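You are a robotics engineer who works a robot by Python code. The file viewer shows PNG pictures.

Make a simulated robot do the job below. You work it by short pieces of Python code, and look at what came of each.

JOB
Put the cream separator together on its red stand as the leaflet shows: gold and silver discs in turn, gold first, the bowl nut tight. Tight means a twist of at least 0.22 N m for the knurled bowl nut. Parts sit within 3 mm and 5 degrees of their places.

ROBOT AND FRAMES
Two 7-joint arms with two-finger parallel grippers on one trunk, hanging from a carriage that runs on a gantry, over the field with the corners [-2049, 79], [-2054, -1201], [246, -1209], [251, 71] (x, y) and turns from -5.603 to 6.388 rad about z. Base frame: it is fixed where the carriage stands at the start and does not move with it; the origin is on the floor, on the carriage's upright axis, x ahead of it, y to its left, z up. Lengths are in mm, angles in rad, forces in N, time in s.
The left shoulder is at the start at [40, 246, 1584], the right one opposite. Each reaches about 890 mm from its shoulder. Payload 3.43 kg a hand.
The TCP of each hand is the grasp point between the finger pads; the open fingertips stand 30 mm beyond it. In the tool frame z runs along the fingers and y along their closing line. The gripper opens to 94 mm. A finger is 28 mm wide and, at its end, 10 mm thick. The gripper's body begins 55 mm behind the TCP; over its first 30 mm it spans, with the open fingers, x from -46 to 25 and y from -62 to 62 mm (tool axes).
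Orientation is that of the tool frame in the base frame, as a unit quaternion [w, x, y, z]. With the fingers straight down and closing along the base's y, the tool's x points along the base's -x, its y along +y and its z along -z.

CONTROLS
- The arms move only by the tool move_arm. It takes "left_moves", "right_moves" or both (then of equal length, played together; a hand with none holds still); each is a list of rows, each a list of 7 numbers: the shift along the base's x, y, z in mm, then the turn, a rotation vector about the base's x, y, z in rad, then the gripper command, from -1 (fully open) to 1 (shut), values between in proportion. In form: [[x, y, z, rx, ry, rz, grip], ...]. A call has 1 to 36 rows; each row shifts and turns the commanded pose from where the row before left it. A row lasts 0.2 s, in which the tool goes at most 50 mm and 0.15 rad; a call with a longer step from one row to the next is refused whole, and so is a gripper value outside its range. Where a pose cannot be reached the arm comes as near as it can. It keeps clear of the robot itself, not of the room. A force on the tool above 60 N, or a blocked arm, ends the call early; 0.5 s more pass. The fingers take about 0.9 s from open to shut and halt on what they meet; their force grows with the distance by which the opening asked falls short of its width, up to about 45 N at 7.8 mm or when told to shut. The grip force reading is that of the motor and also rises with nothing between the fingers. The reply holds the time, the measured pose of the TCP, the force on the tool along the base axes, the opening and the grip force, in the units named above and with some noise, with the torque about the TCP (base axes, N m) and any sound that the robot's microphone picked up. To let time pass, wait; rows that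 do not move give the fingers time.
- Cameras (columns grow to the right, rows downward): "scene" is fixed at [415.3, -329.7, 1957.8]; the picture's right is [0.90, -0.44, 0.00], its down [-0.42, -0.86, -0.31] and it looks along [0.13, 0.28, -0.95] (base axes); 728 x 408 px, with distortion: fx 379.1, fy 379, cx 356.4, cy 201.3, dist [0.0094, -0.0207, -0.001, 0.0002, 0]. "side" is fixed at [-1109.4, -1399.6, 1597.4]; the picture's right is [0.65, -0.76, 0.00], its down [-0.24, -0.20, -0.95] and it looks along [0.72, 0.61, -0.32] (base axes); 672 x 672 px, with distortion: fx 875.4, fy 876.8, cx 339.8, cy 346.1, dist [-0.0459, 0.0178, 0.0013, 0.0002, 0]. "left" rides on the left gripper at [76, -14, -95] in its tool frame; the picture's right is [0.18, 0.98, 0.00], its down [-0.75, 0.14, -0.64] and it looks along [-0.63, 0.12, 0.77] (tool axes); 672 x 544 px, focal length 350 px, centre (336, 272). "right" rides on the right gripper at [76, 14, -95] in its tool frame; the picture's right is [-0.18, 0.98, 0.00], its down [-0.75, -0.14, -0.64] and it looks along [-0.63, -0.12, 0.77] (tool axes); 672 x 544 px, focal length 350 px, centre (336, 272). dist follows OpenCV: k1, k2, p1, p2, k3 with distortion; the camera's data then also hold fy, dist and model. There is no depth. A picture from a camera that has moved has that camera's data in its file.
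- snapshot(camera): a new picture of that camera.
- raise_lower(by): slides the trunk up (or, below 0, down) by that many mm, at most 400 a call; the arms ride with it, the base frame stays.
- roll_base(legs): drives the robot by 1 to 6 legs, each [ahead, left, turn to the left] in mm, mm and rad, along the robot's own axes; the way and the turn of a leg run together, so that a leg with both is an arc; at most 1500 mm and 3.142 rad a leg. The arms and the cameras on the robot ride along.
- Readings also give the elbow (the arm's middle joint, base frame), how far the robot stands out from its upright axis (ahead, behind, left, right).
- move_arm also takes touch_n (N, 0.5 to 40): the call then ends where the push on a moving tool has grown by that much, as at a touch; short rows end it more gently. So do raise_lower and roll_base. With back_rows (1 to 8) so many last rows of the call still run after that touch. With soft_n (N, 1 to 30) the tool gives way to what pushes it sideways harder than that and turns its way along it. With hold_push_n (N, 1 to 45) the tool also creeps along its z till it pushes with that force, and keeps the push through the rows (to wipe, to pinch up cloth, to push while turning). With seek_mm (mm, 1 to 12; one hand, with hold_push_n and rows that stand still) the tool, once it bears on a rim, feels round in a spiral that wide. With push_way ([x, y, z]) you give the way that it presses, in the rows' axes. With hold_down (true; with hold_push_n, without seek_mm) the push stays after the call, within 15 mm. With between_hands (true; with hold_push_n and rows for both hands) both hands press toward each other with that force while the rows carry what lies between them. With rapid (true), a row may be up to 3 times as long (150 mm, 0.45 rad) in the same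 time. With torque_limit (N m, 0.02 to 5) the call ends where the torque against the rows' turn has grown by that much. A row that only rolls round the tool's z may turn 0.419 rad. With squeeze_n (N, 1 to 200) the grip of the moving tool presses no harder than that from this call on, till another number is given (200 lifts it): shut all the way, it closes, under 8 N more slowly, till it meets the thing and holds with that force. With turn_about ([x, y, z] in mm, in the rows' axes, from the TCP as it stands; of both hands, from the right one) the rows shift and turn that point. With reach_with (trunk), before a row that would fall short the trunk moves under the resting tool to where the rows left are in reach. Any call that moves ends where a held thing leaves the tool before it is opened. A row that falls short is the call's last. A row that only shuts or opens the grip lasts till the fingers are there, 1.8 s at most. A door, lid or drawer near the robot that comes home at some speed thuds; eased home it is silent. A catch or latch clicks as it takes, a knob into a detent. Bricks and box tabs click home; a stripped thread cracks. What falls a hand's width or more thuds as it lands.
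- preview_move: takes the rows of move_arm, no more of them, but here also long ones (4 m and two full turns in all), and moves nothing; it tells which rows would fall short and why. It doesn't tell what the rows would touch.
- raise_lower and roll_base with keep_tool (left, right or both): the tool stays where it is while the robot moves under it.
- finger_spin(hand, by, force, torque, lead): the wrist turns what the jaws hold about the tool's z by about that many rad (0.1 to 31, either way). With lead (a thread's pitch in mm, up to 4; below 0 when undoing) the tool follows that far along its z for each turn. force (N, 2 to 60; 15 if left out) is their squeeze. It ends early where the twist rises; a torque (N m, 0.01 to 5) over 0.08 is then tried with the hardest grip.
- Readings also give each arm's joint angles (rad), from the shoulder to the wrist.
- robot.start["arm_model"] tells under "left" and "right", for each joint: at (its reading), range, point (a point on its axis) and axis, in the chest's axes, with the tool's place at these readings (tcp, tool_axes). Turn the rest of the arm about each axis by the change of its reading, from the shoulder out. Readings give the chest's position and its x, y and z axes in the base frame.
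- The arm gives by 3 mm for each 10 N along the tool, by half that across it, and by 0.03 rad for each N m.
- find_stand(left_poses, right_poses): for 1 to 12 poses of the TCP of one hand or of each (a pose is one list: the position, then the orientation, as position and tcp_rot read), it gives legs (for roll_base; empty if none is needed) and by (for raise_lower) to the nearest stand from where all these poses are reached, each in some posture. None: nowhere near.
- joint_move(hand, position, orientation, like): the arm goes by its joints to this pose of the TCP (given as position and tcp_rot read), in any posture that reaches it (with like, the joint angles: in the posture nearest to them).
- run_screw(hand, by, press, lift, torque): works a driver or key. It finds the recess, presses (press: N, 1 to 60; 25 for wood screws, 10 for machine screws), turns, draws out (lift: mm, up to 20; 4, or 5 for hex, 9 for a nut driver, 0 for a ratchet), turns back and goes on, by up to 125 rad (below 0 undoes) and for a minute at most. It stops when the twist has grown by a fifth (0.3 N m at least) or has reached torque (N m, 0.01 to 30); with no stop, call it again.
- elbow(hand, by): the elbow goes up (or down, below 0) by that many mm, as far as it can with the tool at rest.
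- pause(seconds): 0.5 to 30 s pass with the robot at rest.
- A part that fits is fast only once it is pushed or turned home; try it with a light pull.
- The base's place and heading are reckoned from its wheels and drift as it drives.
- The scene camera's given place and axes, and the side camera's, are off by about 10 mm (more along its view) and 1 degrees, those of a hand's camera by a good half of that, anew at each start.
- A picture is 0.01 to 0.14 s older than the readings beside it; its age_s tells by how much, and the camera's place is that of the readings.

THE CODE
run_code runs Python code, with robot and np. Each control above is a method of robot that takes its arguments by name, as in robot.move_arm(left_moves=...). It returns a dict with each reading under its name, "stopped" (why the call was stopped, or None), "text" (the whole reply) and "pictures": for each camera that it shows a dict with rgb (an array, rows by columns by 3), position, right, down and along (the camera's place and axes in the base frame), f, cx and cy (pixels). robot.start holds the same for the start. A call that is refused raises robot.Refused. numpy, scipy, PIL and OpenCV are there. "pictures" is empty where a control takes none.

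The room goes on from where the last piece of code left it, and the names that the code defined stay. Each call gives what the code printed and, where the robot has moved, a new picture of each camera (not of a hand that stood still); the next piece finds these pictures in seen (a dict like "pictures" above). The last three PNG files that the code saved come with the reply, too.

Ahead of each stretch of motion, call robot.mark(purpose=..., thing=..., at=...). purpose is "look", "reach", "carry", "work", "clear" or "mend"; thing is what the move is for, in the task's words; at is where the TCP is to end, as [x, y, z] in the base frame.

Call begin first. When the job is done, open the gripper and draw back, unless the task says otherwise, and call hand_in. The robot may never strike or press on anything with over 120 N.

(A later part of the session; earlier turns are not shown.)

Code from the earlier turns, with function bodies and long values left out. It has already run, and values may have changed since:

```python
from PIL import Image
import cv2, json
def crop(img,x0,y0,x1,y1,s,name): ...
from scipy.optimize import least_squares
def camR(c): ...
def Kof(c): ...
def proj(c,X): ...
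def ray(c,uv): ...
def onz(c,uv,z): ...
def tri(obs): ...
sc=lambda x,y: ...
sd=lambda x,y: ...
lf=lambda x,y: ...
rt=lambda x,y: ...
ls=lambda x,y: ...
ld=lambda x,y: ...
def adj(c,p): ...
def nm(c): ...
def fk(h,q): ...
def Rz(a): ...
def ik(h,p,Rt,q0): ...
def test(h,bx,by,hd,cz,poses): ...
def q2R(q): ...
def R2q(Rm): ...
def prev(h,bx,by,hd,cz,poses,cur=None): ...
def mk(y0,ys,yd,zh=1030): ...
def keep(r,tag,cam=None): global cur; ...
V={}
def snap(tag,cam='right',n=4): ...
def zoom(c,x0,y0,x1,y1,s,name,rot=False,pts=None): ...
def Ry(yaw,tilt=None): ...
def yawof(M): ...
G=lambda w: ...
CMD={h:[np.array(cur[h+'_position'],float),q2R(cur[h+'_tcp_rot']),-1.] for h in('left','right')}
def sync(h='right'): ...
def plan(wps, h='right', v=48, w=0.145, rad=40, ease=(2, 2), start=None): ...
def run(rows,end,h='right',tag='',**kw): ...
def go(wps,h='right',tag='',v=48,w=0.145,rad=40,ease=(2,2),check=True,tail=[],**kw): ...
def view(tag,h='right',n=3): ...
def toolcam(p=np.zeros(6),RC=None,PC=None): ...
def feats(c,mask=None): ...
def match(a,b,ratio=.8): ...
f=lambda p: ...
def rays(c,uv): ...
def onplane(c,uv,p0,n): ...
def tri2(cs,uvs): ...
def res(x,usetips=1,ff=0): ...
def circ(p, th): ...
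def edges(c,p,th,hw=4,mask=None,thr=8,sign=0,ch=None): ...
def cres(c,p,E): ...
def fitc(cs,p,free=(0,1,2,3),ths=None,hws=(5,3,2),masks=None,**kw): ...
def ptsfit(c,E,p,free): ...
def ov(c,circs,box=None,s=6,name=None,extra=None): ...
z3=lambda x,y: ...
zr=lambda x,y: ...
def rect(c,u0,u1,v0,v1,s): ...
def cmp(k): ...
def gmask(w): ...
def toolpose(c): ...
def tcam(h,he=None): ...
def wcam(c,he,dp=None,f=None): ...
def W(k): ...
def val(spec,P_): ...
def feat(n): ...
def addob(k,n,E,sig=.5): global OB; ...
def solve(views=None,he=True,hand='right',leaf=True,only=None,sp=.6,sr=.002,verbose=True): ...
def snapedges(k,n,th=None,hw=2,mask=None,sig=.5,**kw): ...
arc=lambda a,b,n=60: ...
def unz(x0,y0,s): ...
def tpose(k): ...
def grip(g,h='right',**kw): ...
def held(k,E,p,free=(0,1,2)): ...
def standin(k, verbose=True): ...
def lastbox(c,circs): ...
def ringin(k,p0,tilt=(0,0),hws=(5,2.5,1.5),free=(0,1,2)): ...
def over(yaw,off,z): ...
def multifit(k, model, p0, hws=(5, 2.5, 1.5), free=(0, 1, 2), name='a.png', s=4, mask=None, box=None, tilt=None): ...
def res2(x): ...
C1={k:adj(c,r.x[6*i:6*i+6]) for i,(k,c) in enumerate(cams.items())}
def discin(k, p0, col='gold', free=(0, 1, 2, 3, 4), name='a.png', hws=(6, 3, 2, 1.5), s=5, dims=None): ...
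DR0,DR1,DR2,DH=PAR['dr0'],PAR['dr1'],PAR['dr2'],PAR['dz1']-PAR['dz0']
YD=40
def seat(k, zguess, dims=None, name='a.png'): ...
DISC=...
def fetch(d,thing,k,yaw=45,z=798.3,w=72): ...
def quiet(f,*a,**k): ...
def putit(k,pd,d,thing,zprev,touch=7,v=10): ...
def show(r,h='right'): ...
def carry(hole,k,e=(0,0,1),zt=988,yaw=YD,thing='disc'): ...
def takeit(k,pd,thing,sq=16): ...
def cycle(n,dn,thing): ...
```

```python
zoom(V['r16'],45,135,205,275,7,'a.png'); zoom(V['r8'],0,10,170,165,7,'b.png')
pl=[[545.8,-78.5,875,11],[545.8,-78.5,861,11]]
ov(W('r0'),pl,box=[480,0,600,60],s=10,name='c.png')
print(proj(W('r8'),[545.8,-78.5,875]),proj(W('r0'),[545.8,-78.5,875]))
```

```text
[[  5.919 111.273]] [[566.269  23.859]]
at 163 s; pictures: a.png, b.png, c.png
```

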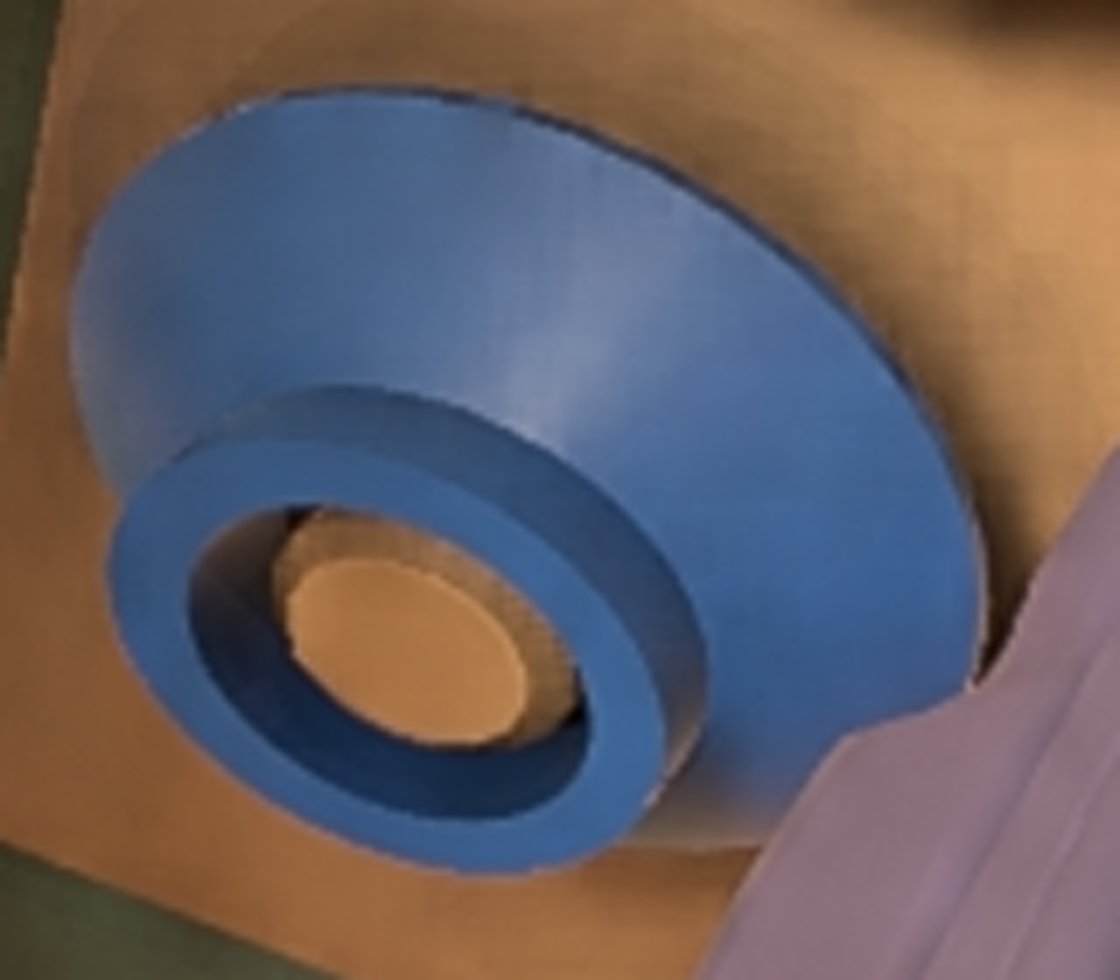

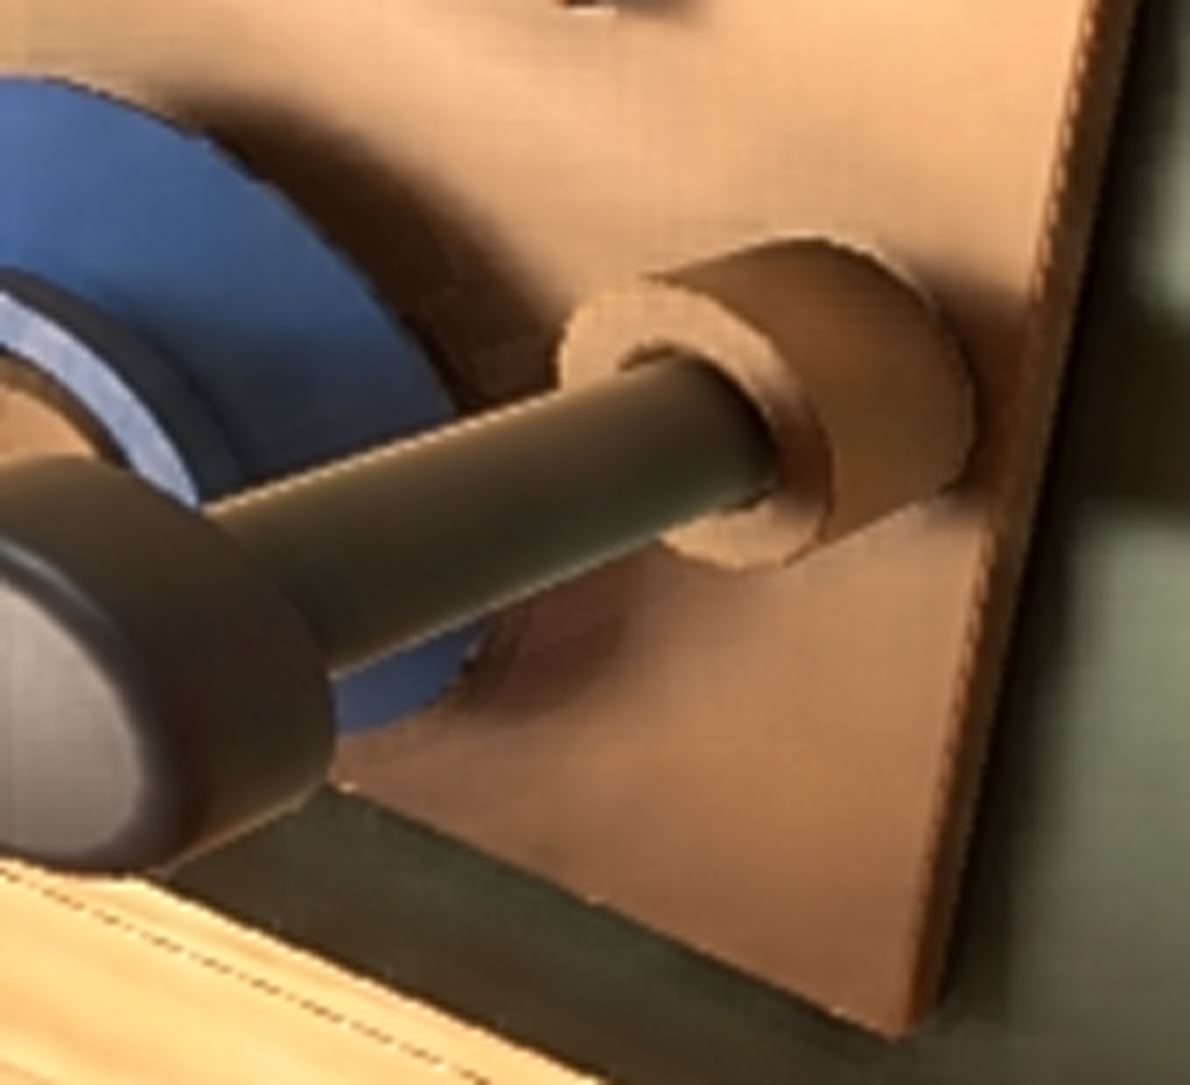

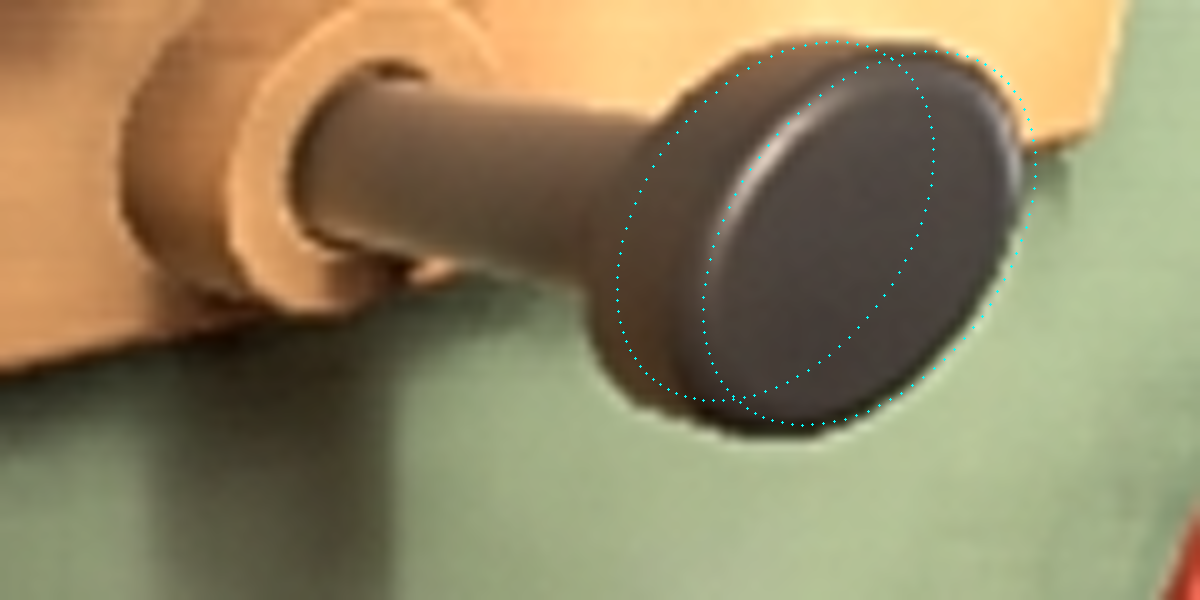

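```python
u=unz(45,135,7); c=W('r16')
def fitstack(c,items,p0,free):
    # items: (points, zname, rname); p0: dict
    P_=dict(p0)
    def f(x):
        P_.update(zip(free,x)); return np.concatenate([cres(c_,np.array([P_['x'],P_['y'],P_[z],P_[r_]]),np.array(E)) for c_,E,z,r_ in [(it if len(it)==4 else (c,*it)) for it in items]])
    s=least_squares(f,[P_[k] for k in free]); f(s.x); print({k:round(float(v),1) for k,v in P_.items()},'rms %.2f'%np.sqrt(np.mean(s.fun**2))); return P_
BL=fitstack(c,[(u((370,93),(160,160),(72,320),(105,460),(650,168),(880,360),(982,600),(720,848)),'z0','r0'),(u((330,385),(520,435),(690,610)),'z1','r1'),(u((310,435),(108,570),(250,780),(490,877),(665,730),(540,540)),'z2','r1'),(u((310,505),(188,600),(300,765),(470,820),(590,725),(480,562)),'z2','r2')],dict(x=490,y=-113,z0=769,r0=DR0,z1=782,r1=16,z2=789,r2=11.6),['x','y','z0','z1','r1','z2','r2'])
u=unz(0,10,7); c=W('r8')
PH=fitstack(c,[(u((650,280),(560,360),(740,570),(830,480),(770,350)),'z1','r1'),(u((800,240),(900,285),(970,410)),'z0','r1'),(u((100,458),(250,545),(335,710)),'zk0','rk'),(u((0,540),(110,620),(165,780)),'zk1','rk')],dict(x=545,y=-77,z0=754.3,z1=780,r1=12,zk0=860,zk1=875,rk=11.5),['x','y','z1','r1','zk0','zk1'])
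```

```text
{'x': 491.3, 'y': -113.0, 'z0': 768.6, 'r0': 29.2, 'z1': 782.1, 'r1': 16.2, 'z2': 788.8, 'r2': 11.7} rms 0.37
{'x': 541.5, 'y': -80.3, 'z0': 754.3, 'z1': 783.9, 'r1': 11.8, 'zk0': 857.5, 'zk1': 874.0, 'rk': 11.5} rms 0.84
at 163 s; pictures: none, as the robot has not moved
```

```python
BD=[(0,DR0),(20.2,16.2),(20.2,11.7)]
b=np.array([491.0,-112.8]); t_=b+6*(Ry(33)@[1,0,0])[:2]
robot.mark(purpose='reach',thing='blue top disc',at=[t_[0],t_[1],794])
p=CMD['right'][0]
go([((p[0],p[1],1015),None,G(72)),((t_[0]-.7,t_[1],990),Ry(33)),((t_[0]-.7,t_[1],795.5),None)],rad=[24,55],v=44,ease=(1,4)); view('Bf'); cmp('Bf')
pt,Rt=tpose('Bf'); pd,hole=discin('Bf',Rt.T@(np.array([*b,769.3])-pt),dims=BD)
```

```text
t 166.0 stop None | p [486.9, -116.7, 792.4] yaw 33.0 z [-0.003, -0.005, -1.0] F [0.1, -0.1, 0.0] T [0.01, 0.0, 0.04] w 71.4 gf 0.0 chest z 1470.6
Bf cam-pose [ 486.649 -116.419  791.865] cmd-cam [-1.381  0.352  3.635] read-cam [ 0.251 -0.281  0.535] rot cmd-cam [ 4.715 -1.618 -0.173] rot read-cam [-0.256  1.08  -0.307]
Bf disc in tool [-5.786  1.062 22.078 -0.005 -0.002] hole [-5.74   0.964  1.878] n [79, 99, 98] res [0.31, -0.28, 0.05] med 0.25
at 166 s; pictures: scene, right, side, a.png
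```

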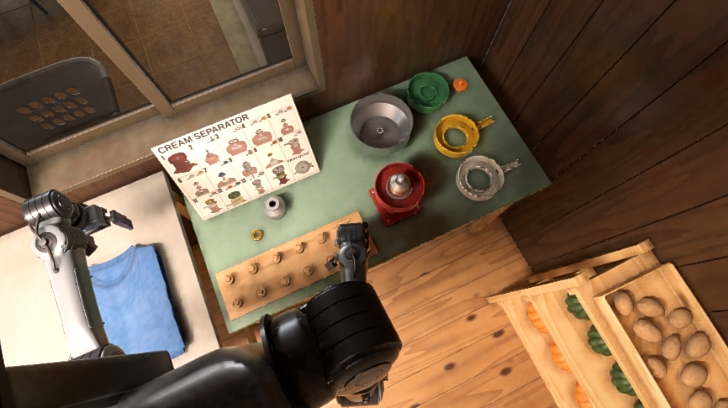

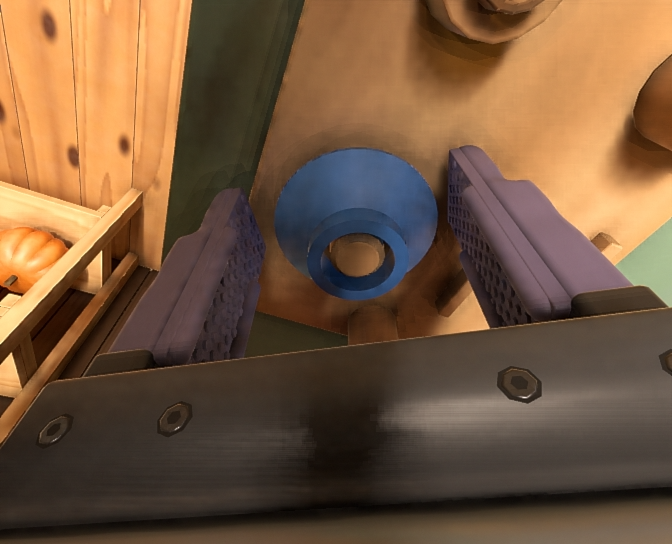

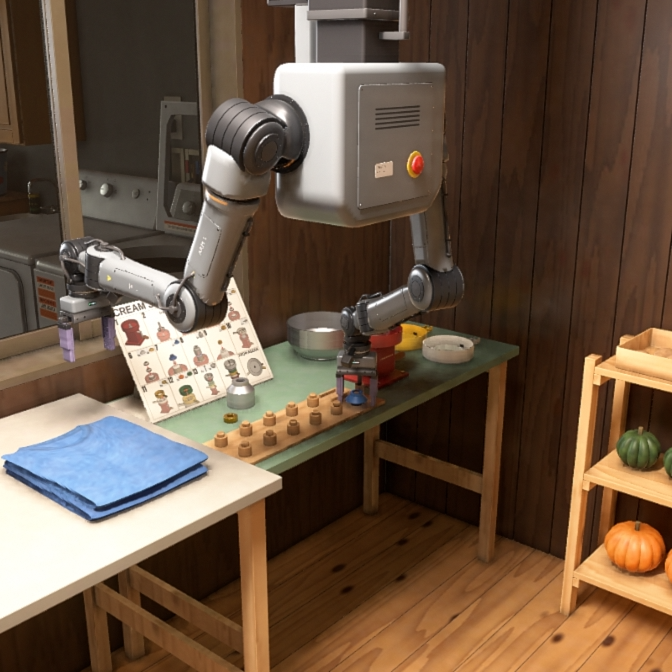

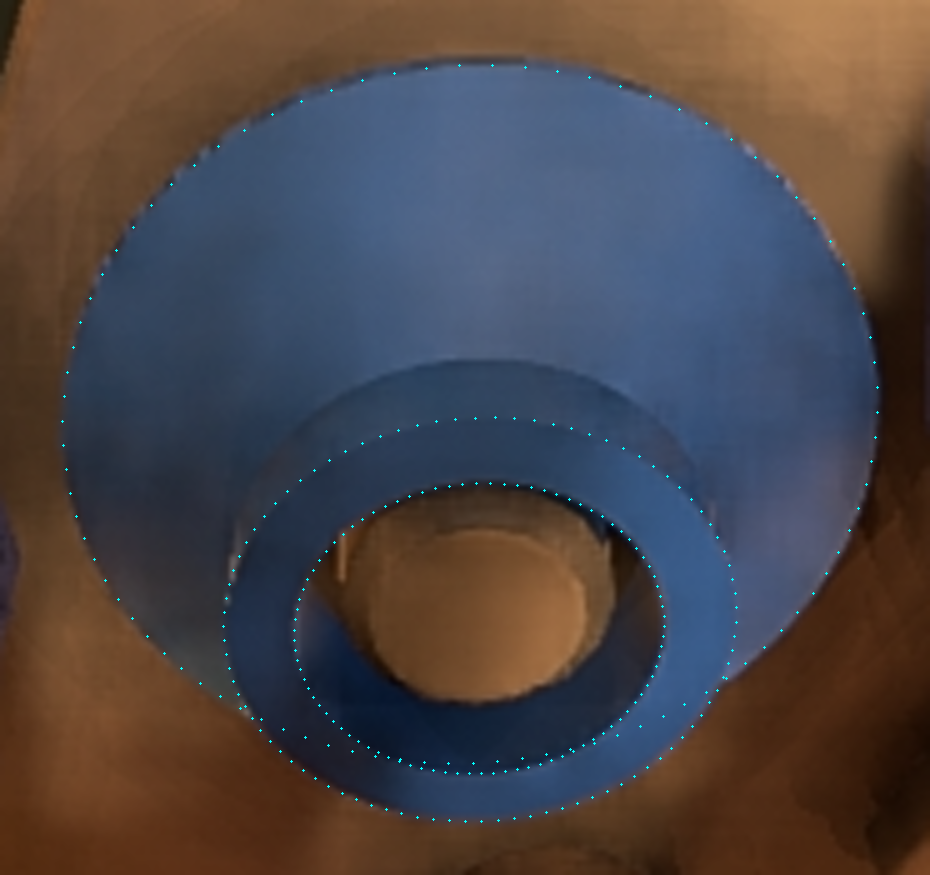

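```python
CMD['right'][0]=CMD['right'][0]+[1.3,0,-2.8]
BD=[(0,DR0),(20.2,16.05),(20.2,11.65)]
grip(1,squeeze_n=16); view('Bg'); pd,hole=discin('Bg',[pd[0],-.3,pd[2]],dims=BD,name=None)
p=CMD['right'][0]; tgt=over(YD,hole[:2],986)+[0,.6,0]
robot.mark(purpose='carry',thing='blue top disc',at=over(YD,hole[:2],949).tolist())
go([(p+[0,0,205],None),((tgt[0],tgt[1],1020),Ry(YD)),(tgt,None)],rad=[70,22],v=47,ease=(6,4)); view('Bh'); cmp('Bh')
pd,hole=discin('Bh',pd[:3],dims=BD); q=standin('Bh'); pt,Rt=tpose('Bh'); d=q[:2]-(pt+Rt@hole)[:2]; print(d)
```

```text
t 167.8 stop None | p [487.1, -116.6, 792.4] yaw 33.0 z [-0.001, -0.004, -1.0] F [0.1, 0.1, 0.4] T [-0.03, 0.01, 0.0] w 57.5 gf 12.9 chest z 1470.6
Bg disc in tool [-5.474 -0.326 21.854  0.001 -0.008] hole [-5.312 -0.303  1.655] n [55, 95, 100] res [0.07, -0.05, 0.01] med 0.13
t 173.1 stop None | p [688.7, -17.1, 985.6] yaw 40.1 z [-0.008, -0.003, -1.0] F [0.0, 0.7, 0.2] T [-0.02, 0.02, 0.0] w 57.4 gf 13.1 chest z 1471.0
Bh cam-pose [688.282 -16.799 986.025] cmd-cam [-1.24  -0.792 -0.025] read-cam [ 0.418 -0.301 -0.425] rot cmd-cam [ 3.123 -6.873 -1.975] rot read-cam [0.386 0.648 0.338]
Bh disc in tool [-4.843 -0.331 21.319  0.002  0.007] hole [-4.976 -0.291  1.12 ] n [52, 97, 100] res [0.49, -0.06, -0.08] med 0.14
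circle [691.275 -14.033 891.918  75.082] n [77] med 0.09
Bh rim in tool [-4.756 -0.005 94.075] pose [688.282 -16.799 986.025] -> true tcp [688.174 -17.724 986.418]
[-0.992 -0.215]
at 173 s; pictures: scene, right, side, a.png
```

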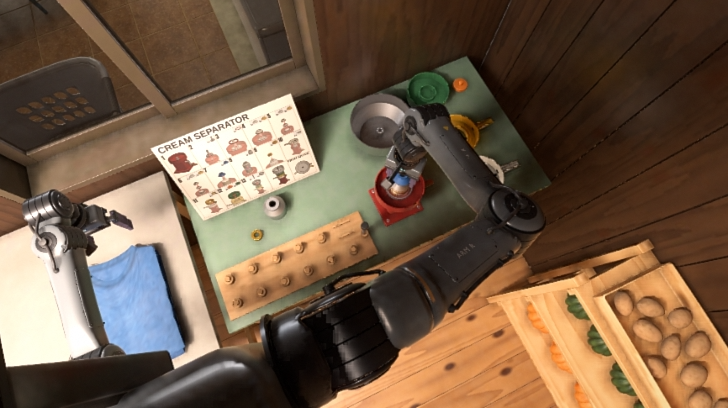

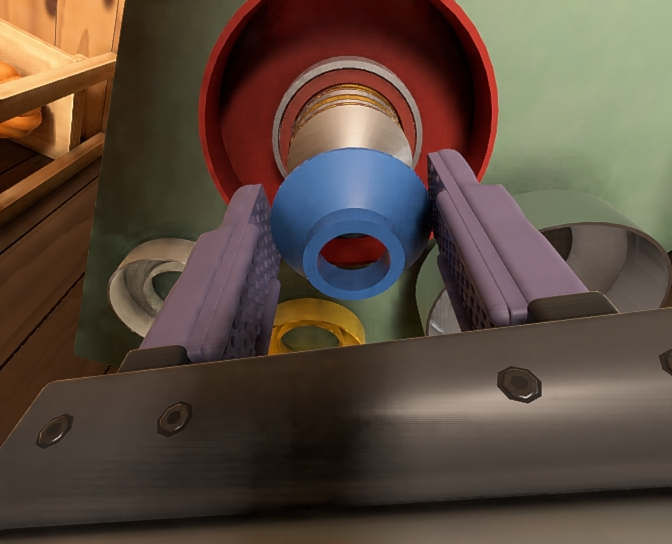

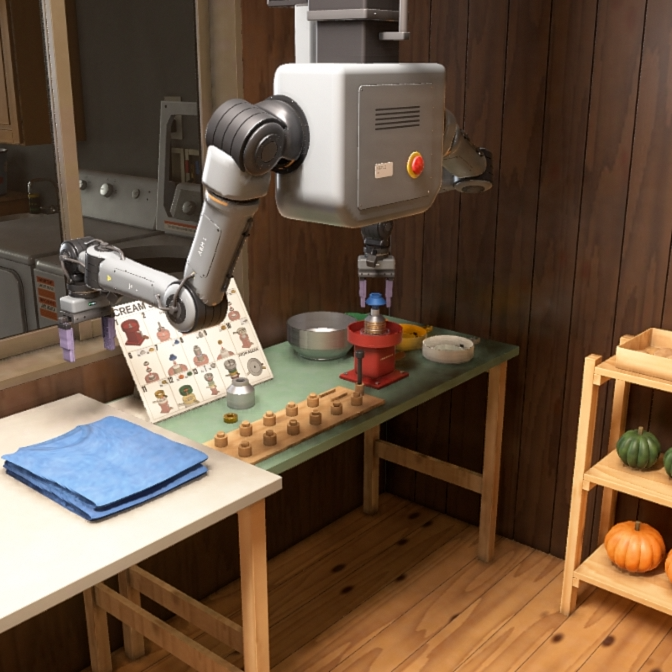

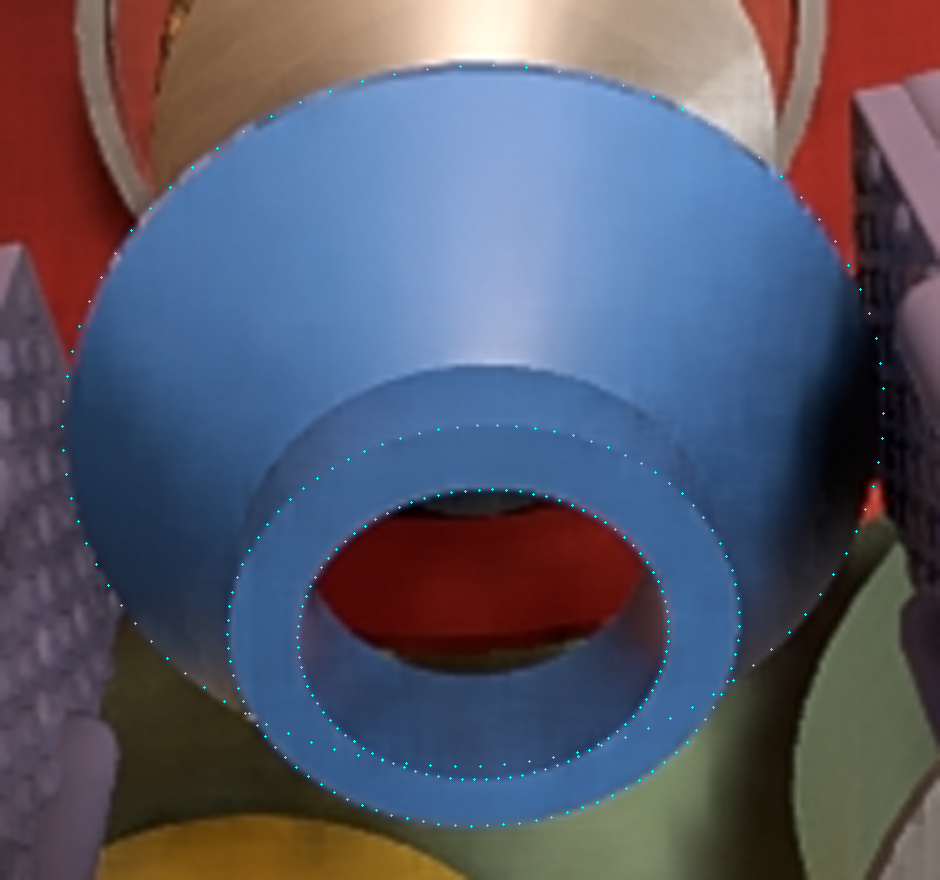

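```python
print(cur['right_elbow'],cur['right_joint angles'])
p=CMD['right'][0]+np.r_[d*.5,0]
r=go([((p[0],p[1],978),None),((p[0],p[1],949),None)],v=10,rad=3,ease=(0,1),touch_n=7); assert not r['stopped']
view('Bd'); standin('Bd'); pd2,_=discin('Bd',pd[:3],dims=BD,name=None); assert abs(pd2[2]-pd[2])<3
robot.mark(purpose='clear',thing='blue top disc',at=CMD['right'][0].tolist())
grip(G(84)); view('Bo'); z=seat('Bo',919.3,dims=[(0,DR0,[(-100,100)],dict(thr=4)),(20.2,16.05,[(-120,120)],dict(thr=3))],name='b.png')
```

```text
[710.2, -287.7, 1339.2] [0.098, 1.197, -0.377, 1.491, -1.274, -0.344, 2.417]
t 174.9 stop None | p [686.3, -17.5, 950.5] yaw 40.1 z [-0.008, -0.003, -1.0] F [-1.0, 0.1, 0.8] T [0.0, -0.03, -0.01] w 57.4 gf 14.1 chest z 1471.0
circle [689.971 -14.302 892.202  75.082] n [67] med 0.09
Bd rim in tool [-5.098 -0.42  57.347] pose [686.208 -17.051 949.588] -> true tcp [687.405 -17.707 949.698]
Bd disc in tool [-5.153 -0.378 21.483  0.004 -0.003] hole [-5.084 -0.289  1.283] n [53, 81, 72] res [0.14, -0.07, 0.01] med 0.19
t 175.7 stop None | p [686.3, -17.5, 950.5] yaw 40.1 z [-0.008, -0.003, -1.0] F [-0.8, 0.7, -0.6] T [0.03, 0.02, 0.0] w 84.0 gf 0.1 chest z 1471.0
circle [690.029 -14.221 892.313  75.082] n [69] med 0.11
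Bo rim in tool [-5.219 -0.44  57.241] pose [686.159 -17.039 949.593] -> true tcp [687.298 -17.775 949.592]
Bo fit [689.777 -13.743 912.719] in tool [-5.176  0.124 36.835] n [43, 60] res [0.01, 0.0] med 0.18
rim z rel. to the stand 912.7179068256037 off axis [-0.252  0.478]
at 176 s; pictures: scene, right, side, b.png
```

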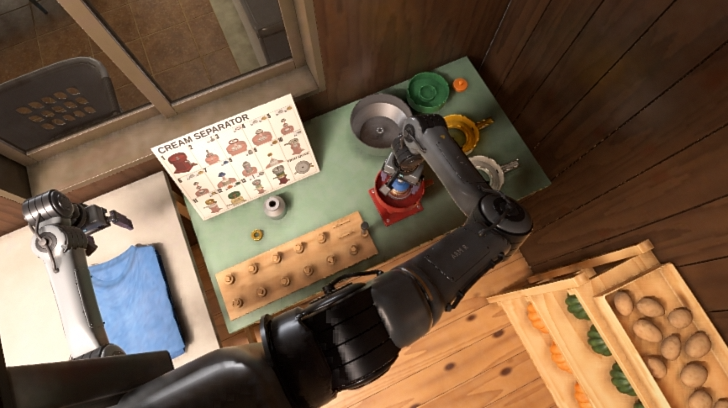

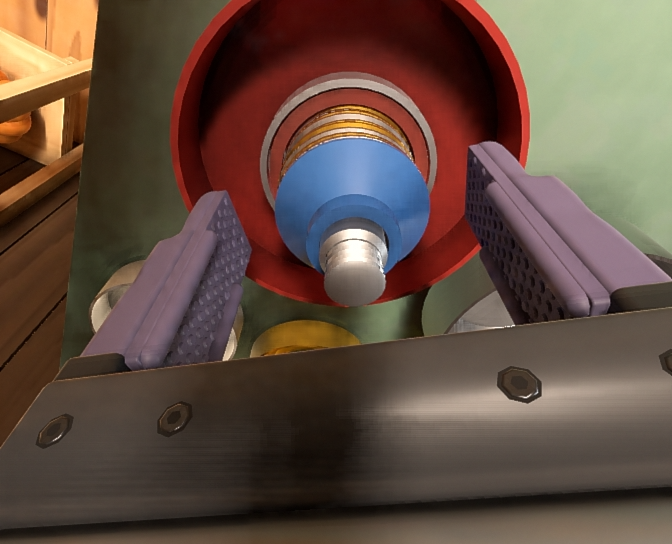

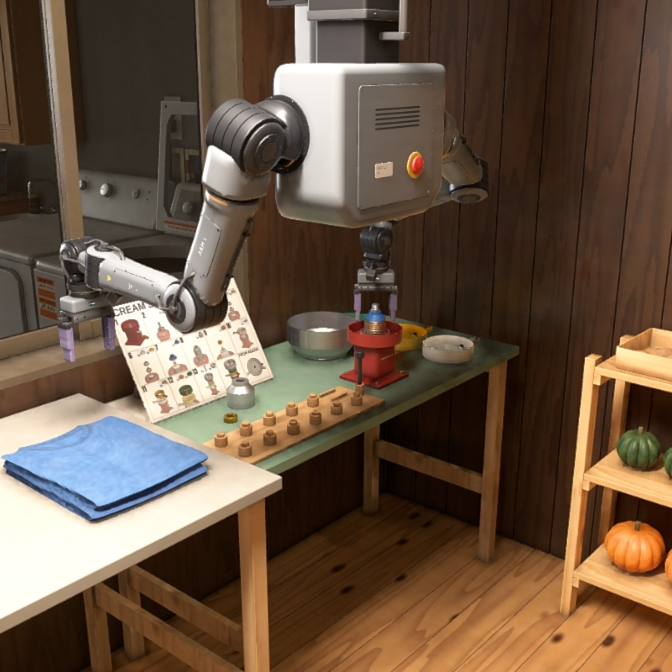

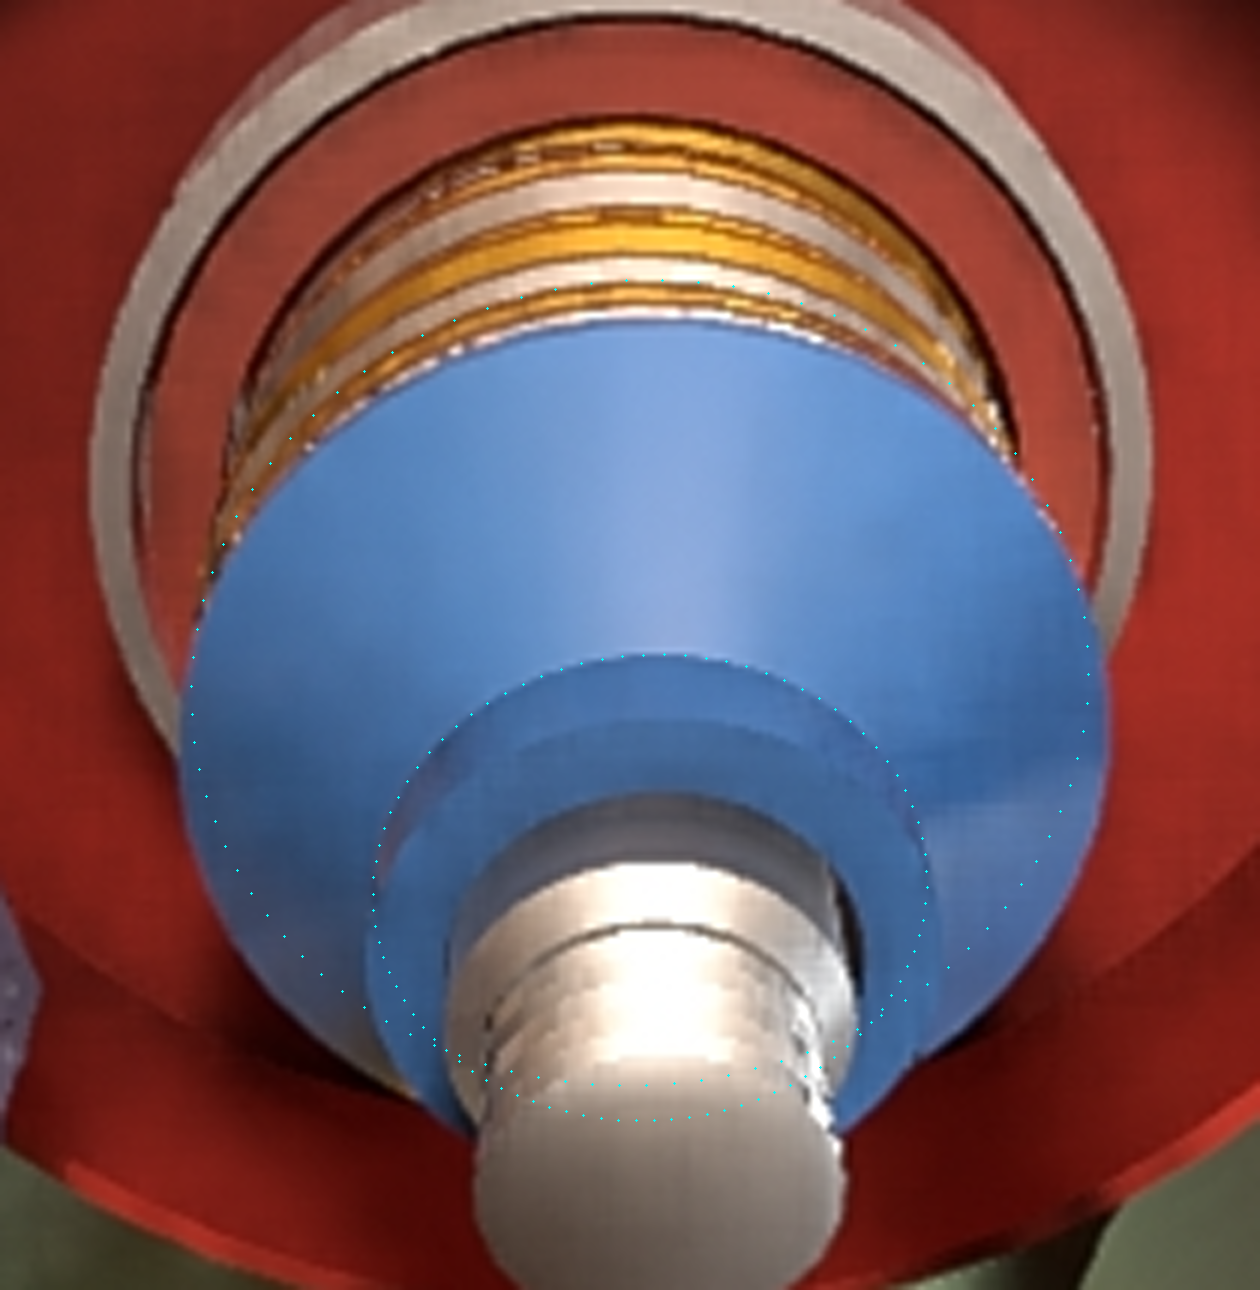

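```python
print(seat('Bo',919.3,dims=[(0,DR0,[(-100,100)],dict(thr=4)),(13.4,16.05,[(-80,80)],dict(thr=3))],name=None))
snap('d2','side',8); snap('s2','scene',8)
a=zoom(V['d2'],215,368,265,428,14,None); b=zoom(V['s2'],243,188,293,248,14,None); Image.fromarray(np.hstack([a,b])).save('a.png')
Image.fromarray(np.vstack([zoom(V['r1'],350,0,490,40,9,None),zoom(V['r2'],365,0,505,55,9,None),zoom(V['r3'],455,0,595,40,9,None)])).save('b.png')
for k in V:
    if V[k].get('hand')=='right' and k not in('r0',):
        uv=proj(W(k),[[316.5,127.3,780],[226.5,69,755]]); dep=(np.array([[316.5,127.3,780],[226.5,69,755]])-W(k)['position'])@W(k)['along']
        for n_,q_,d_ in zip(('hood','nut'),uv,dep):
            if d_>0 and 0<q_[0]<672 and 0<q_[1]<330: print(k,n_,q_.round())
```

```text
circle [690.029 -14.221 892.313  75.082] n [69] med 0.11
Bo rim in tool [-5.219 -0.44  57.241] pose [686.159 -17.039 949.593] -> true tcp [687.298 -17.775 949.592]
Bo fit [689.678 -13.792 919.692] in tool [-5.015  0.163 29.864] n [55, 52] res [-0.06, 0.07] med 0.15
rim z rel. to the stand 919.6905930198882 off axis [-0.352  0.43 ]
919.6905930198882
D4f nut [574. 259.]
D4g nut [575. 260.]
D7f nut [667. 325.]
D7g nut [666. 325.]
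at 176 s; pictures: a.png, b.png
```

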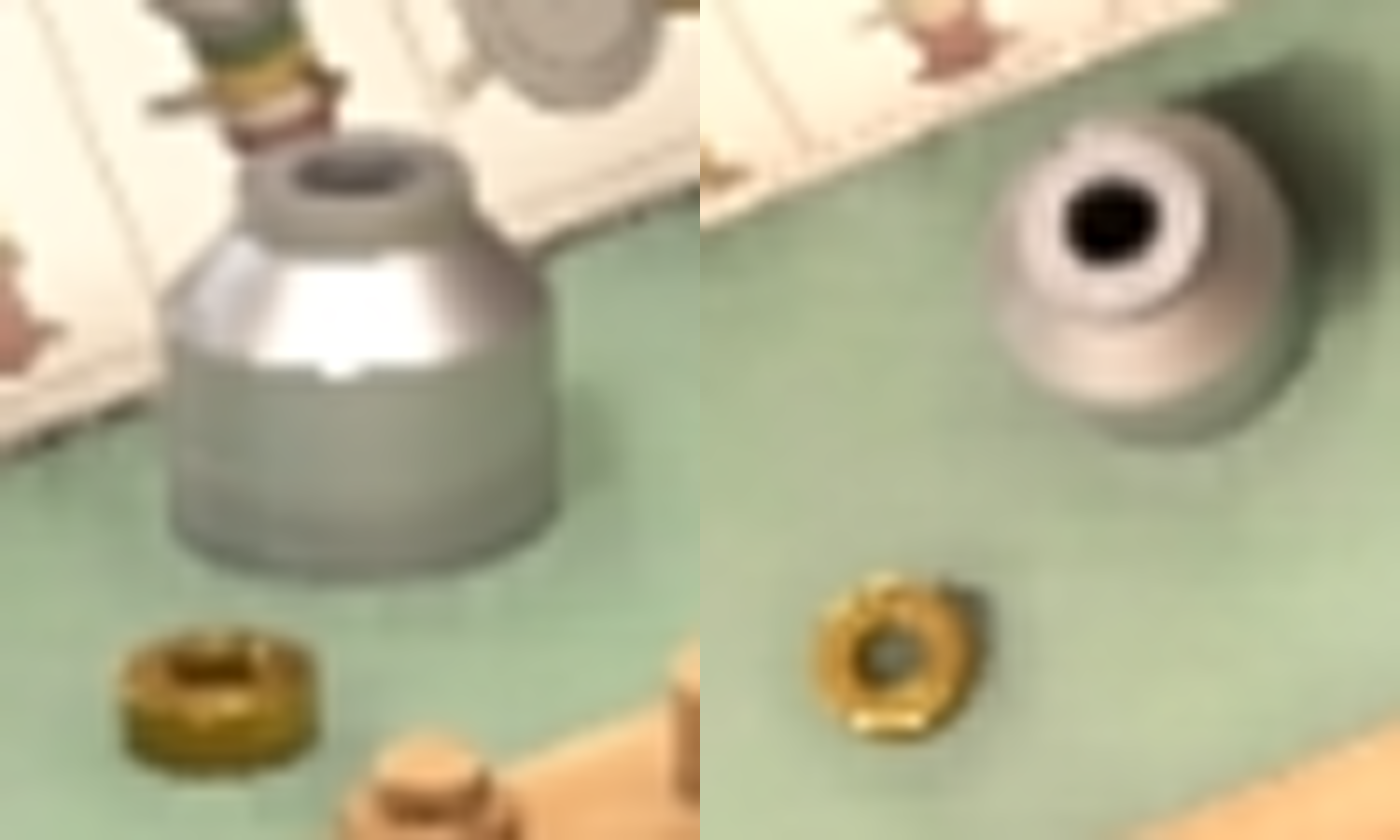

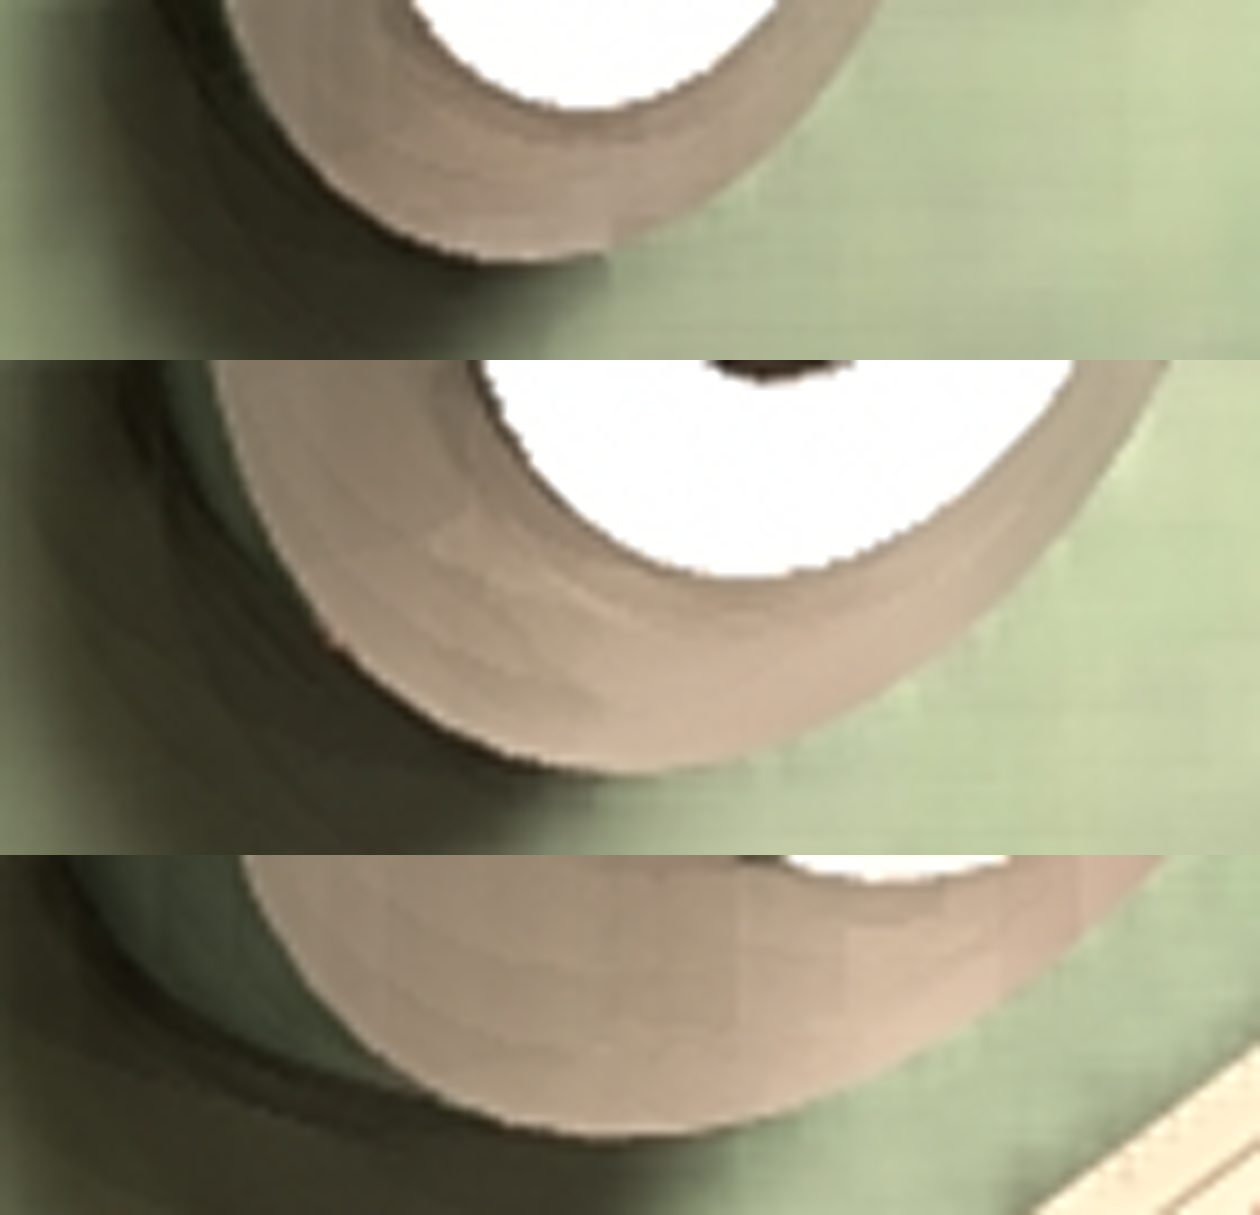

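```python
u1=unz(350,0,9);u2=unz(365,-40,9);u3=unz(455,-95,9); us=unz(215,368,14)
Dd=dict(C1['D']); 
def und(c,E):
    E=np.array(E,float); q=cv2.undistortPoints(E[None],Kof(c),np.array(c['dist'],float))[0]; return np.c_[q[:,0]*c['f']+c['cx'],q[:,1]*c['f']+c['cy']]
Dp={k:v for k,v in C1['D'].items() if k not in('dist','fy')}
items=[(W('r1'),u1((225,10),(330,190),(520,262),(740,185),(875,15)),'z1','r1'),(W('r1'),u1((415,8),(580,110),(770,8)),'z3','r2'),
(W('r2'),u2((213,370),(325,635),(630,773),(900,675),(1165,370)),'z1','r1'),(W('r2'),u2((485,370),(560,505),(745,577),(930,515),(1068,370)),'z3','r2'),(W('r2'),u2((708,362),(775,381),(852,362)),'z3','r3'),
(W('r3'),u3((243,865),(370,1060),(620,1137),(900,1060),(1155,862)),'z1','r1'),(W('r3'),u3((785,858),(890,881),(1005,858)),'z3','r2'),(W('r3'),u3((68,865),(170,1025),(390,1095)),'z0','r1')]
HD=fitstack(None,items,dict(x=316.5,y=127,z0=748,z1=790,z3=815,r1=35,r2=20,r3=11),['x','y','z0','z1','z3','r1','r2','r3'])
print(proj(C1['D'],[[HD['x'],HD['y'],z] for z in(748,HD['z1'],HD['z3'])]), us((360,175),(360,310),(363,520)))
print(tri([(C1['D'],us((355,172))[0]),(C1['S'],unz(243-50,188,14)((1112,220))[0])]))
print(tri([(C1['D'],us((218,668))[0]),(C1['S'],unz(243-50,188,14)((888,655))[0])]))
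```

```text
{'x': 314.9, 'y': 125.8, 'z0': 745.3, 'z1': 787.0, 'z3': 812.3, 'r1': 35.7, 'r2': 21.3, 'r3': 10.9} rms 0.61
[[240.364 403.963]
 [239.852 389.763]
 [239.52  380.505]] [(240.25, 380.0357142857143), (240.25, 389.67857142857144), (240.46428571428572, 404.67857142857144)]
(array([316.127, 125.688, 813.78 ]), array([-0.015, -0.005,  0.017,  0.01 ]))
(array([225.5  ,  68.801, 761.294]), array([-0.028, -0.01 ,  0.033,  0.02 ]))
at 176 s; pictures: none, as the robot has not moved
```

```python
robot.mark(purpose='reach',thing='bowl hood',at=[315.3,125.8,800])
p=CMD['right'][0]
go([((p[0],p[1],1015),None,G(90)),((540,45,1000),None),((315.0,125.6,905),Ry(45)),((315.0,125.6,800),None)],rad=[24,70,45],ease=(1,4)); view('Hf'); cmp('Hf'); print(cur['right_elbow'],cur['right_joint angles'])
h0=[315.3,125.8]
ov(W('Hf'),[[*h0,748,35.8],[*h0,787.5,35.8],[*h0,813,21.2],[*h0,813,11.2]],name='a.png',s=4.5)
```

```text
t 179.2 stop None | p [314.8, 125.4, 800.9] yaw 44.9 z [-0.005, -0.004, -1.0] F [-1.0, -0.7, 0.3] T [-0.02, 0.01, 0.0] w 90.2 gf 0.1 chest z 1471.0
Hf cam-pose [314.937 125.617 800.746] cmd-cam [ 0.063 -0.017 -0.746] read-cam [-0.137 -0.217  0.154] rot cmd-cam [ 4.451 -3.974  1.094] rot read-cam [ 0.306  0.803 -0.264]
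[405.4, -86.5, 1236.2] [0.775, 0.127, -1.216, 0.449, -0.883, -0.463, 2.379]
at 179 s; pictures: scene, right, side, a.png
```

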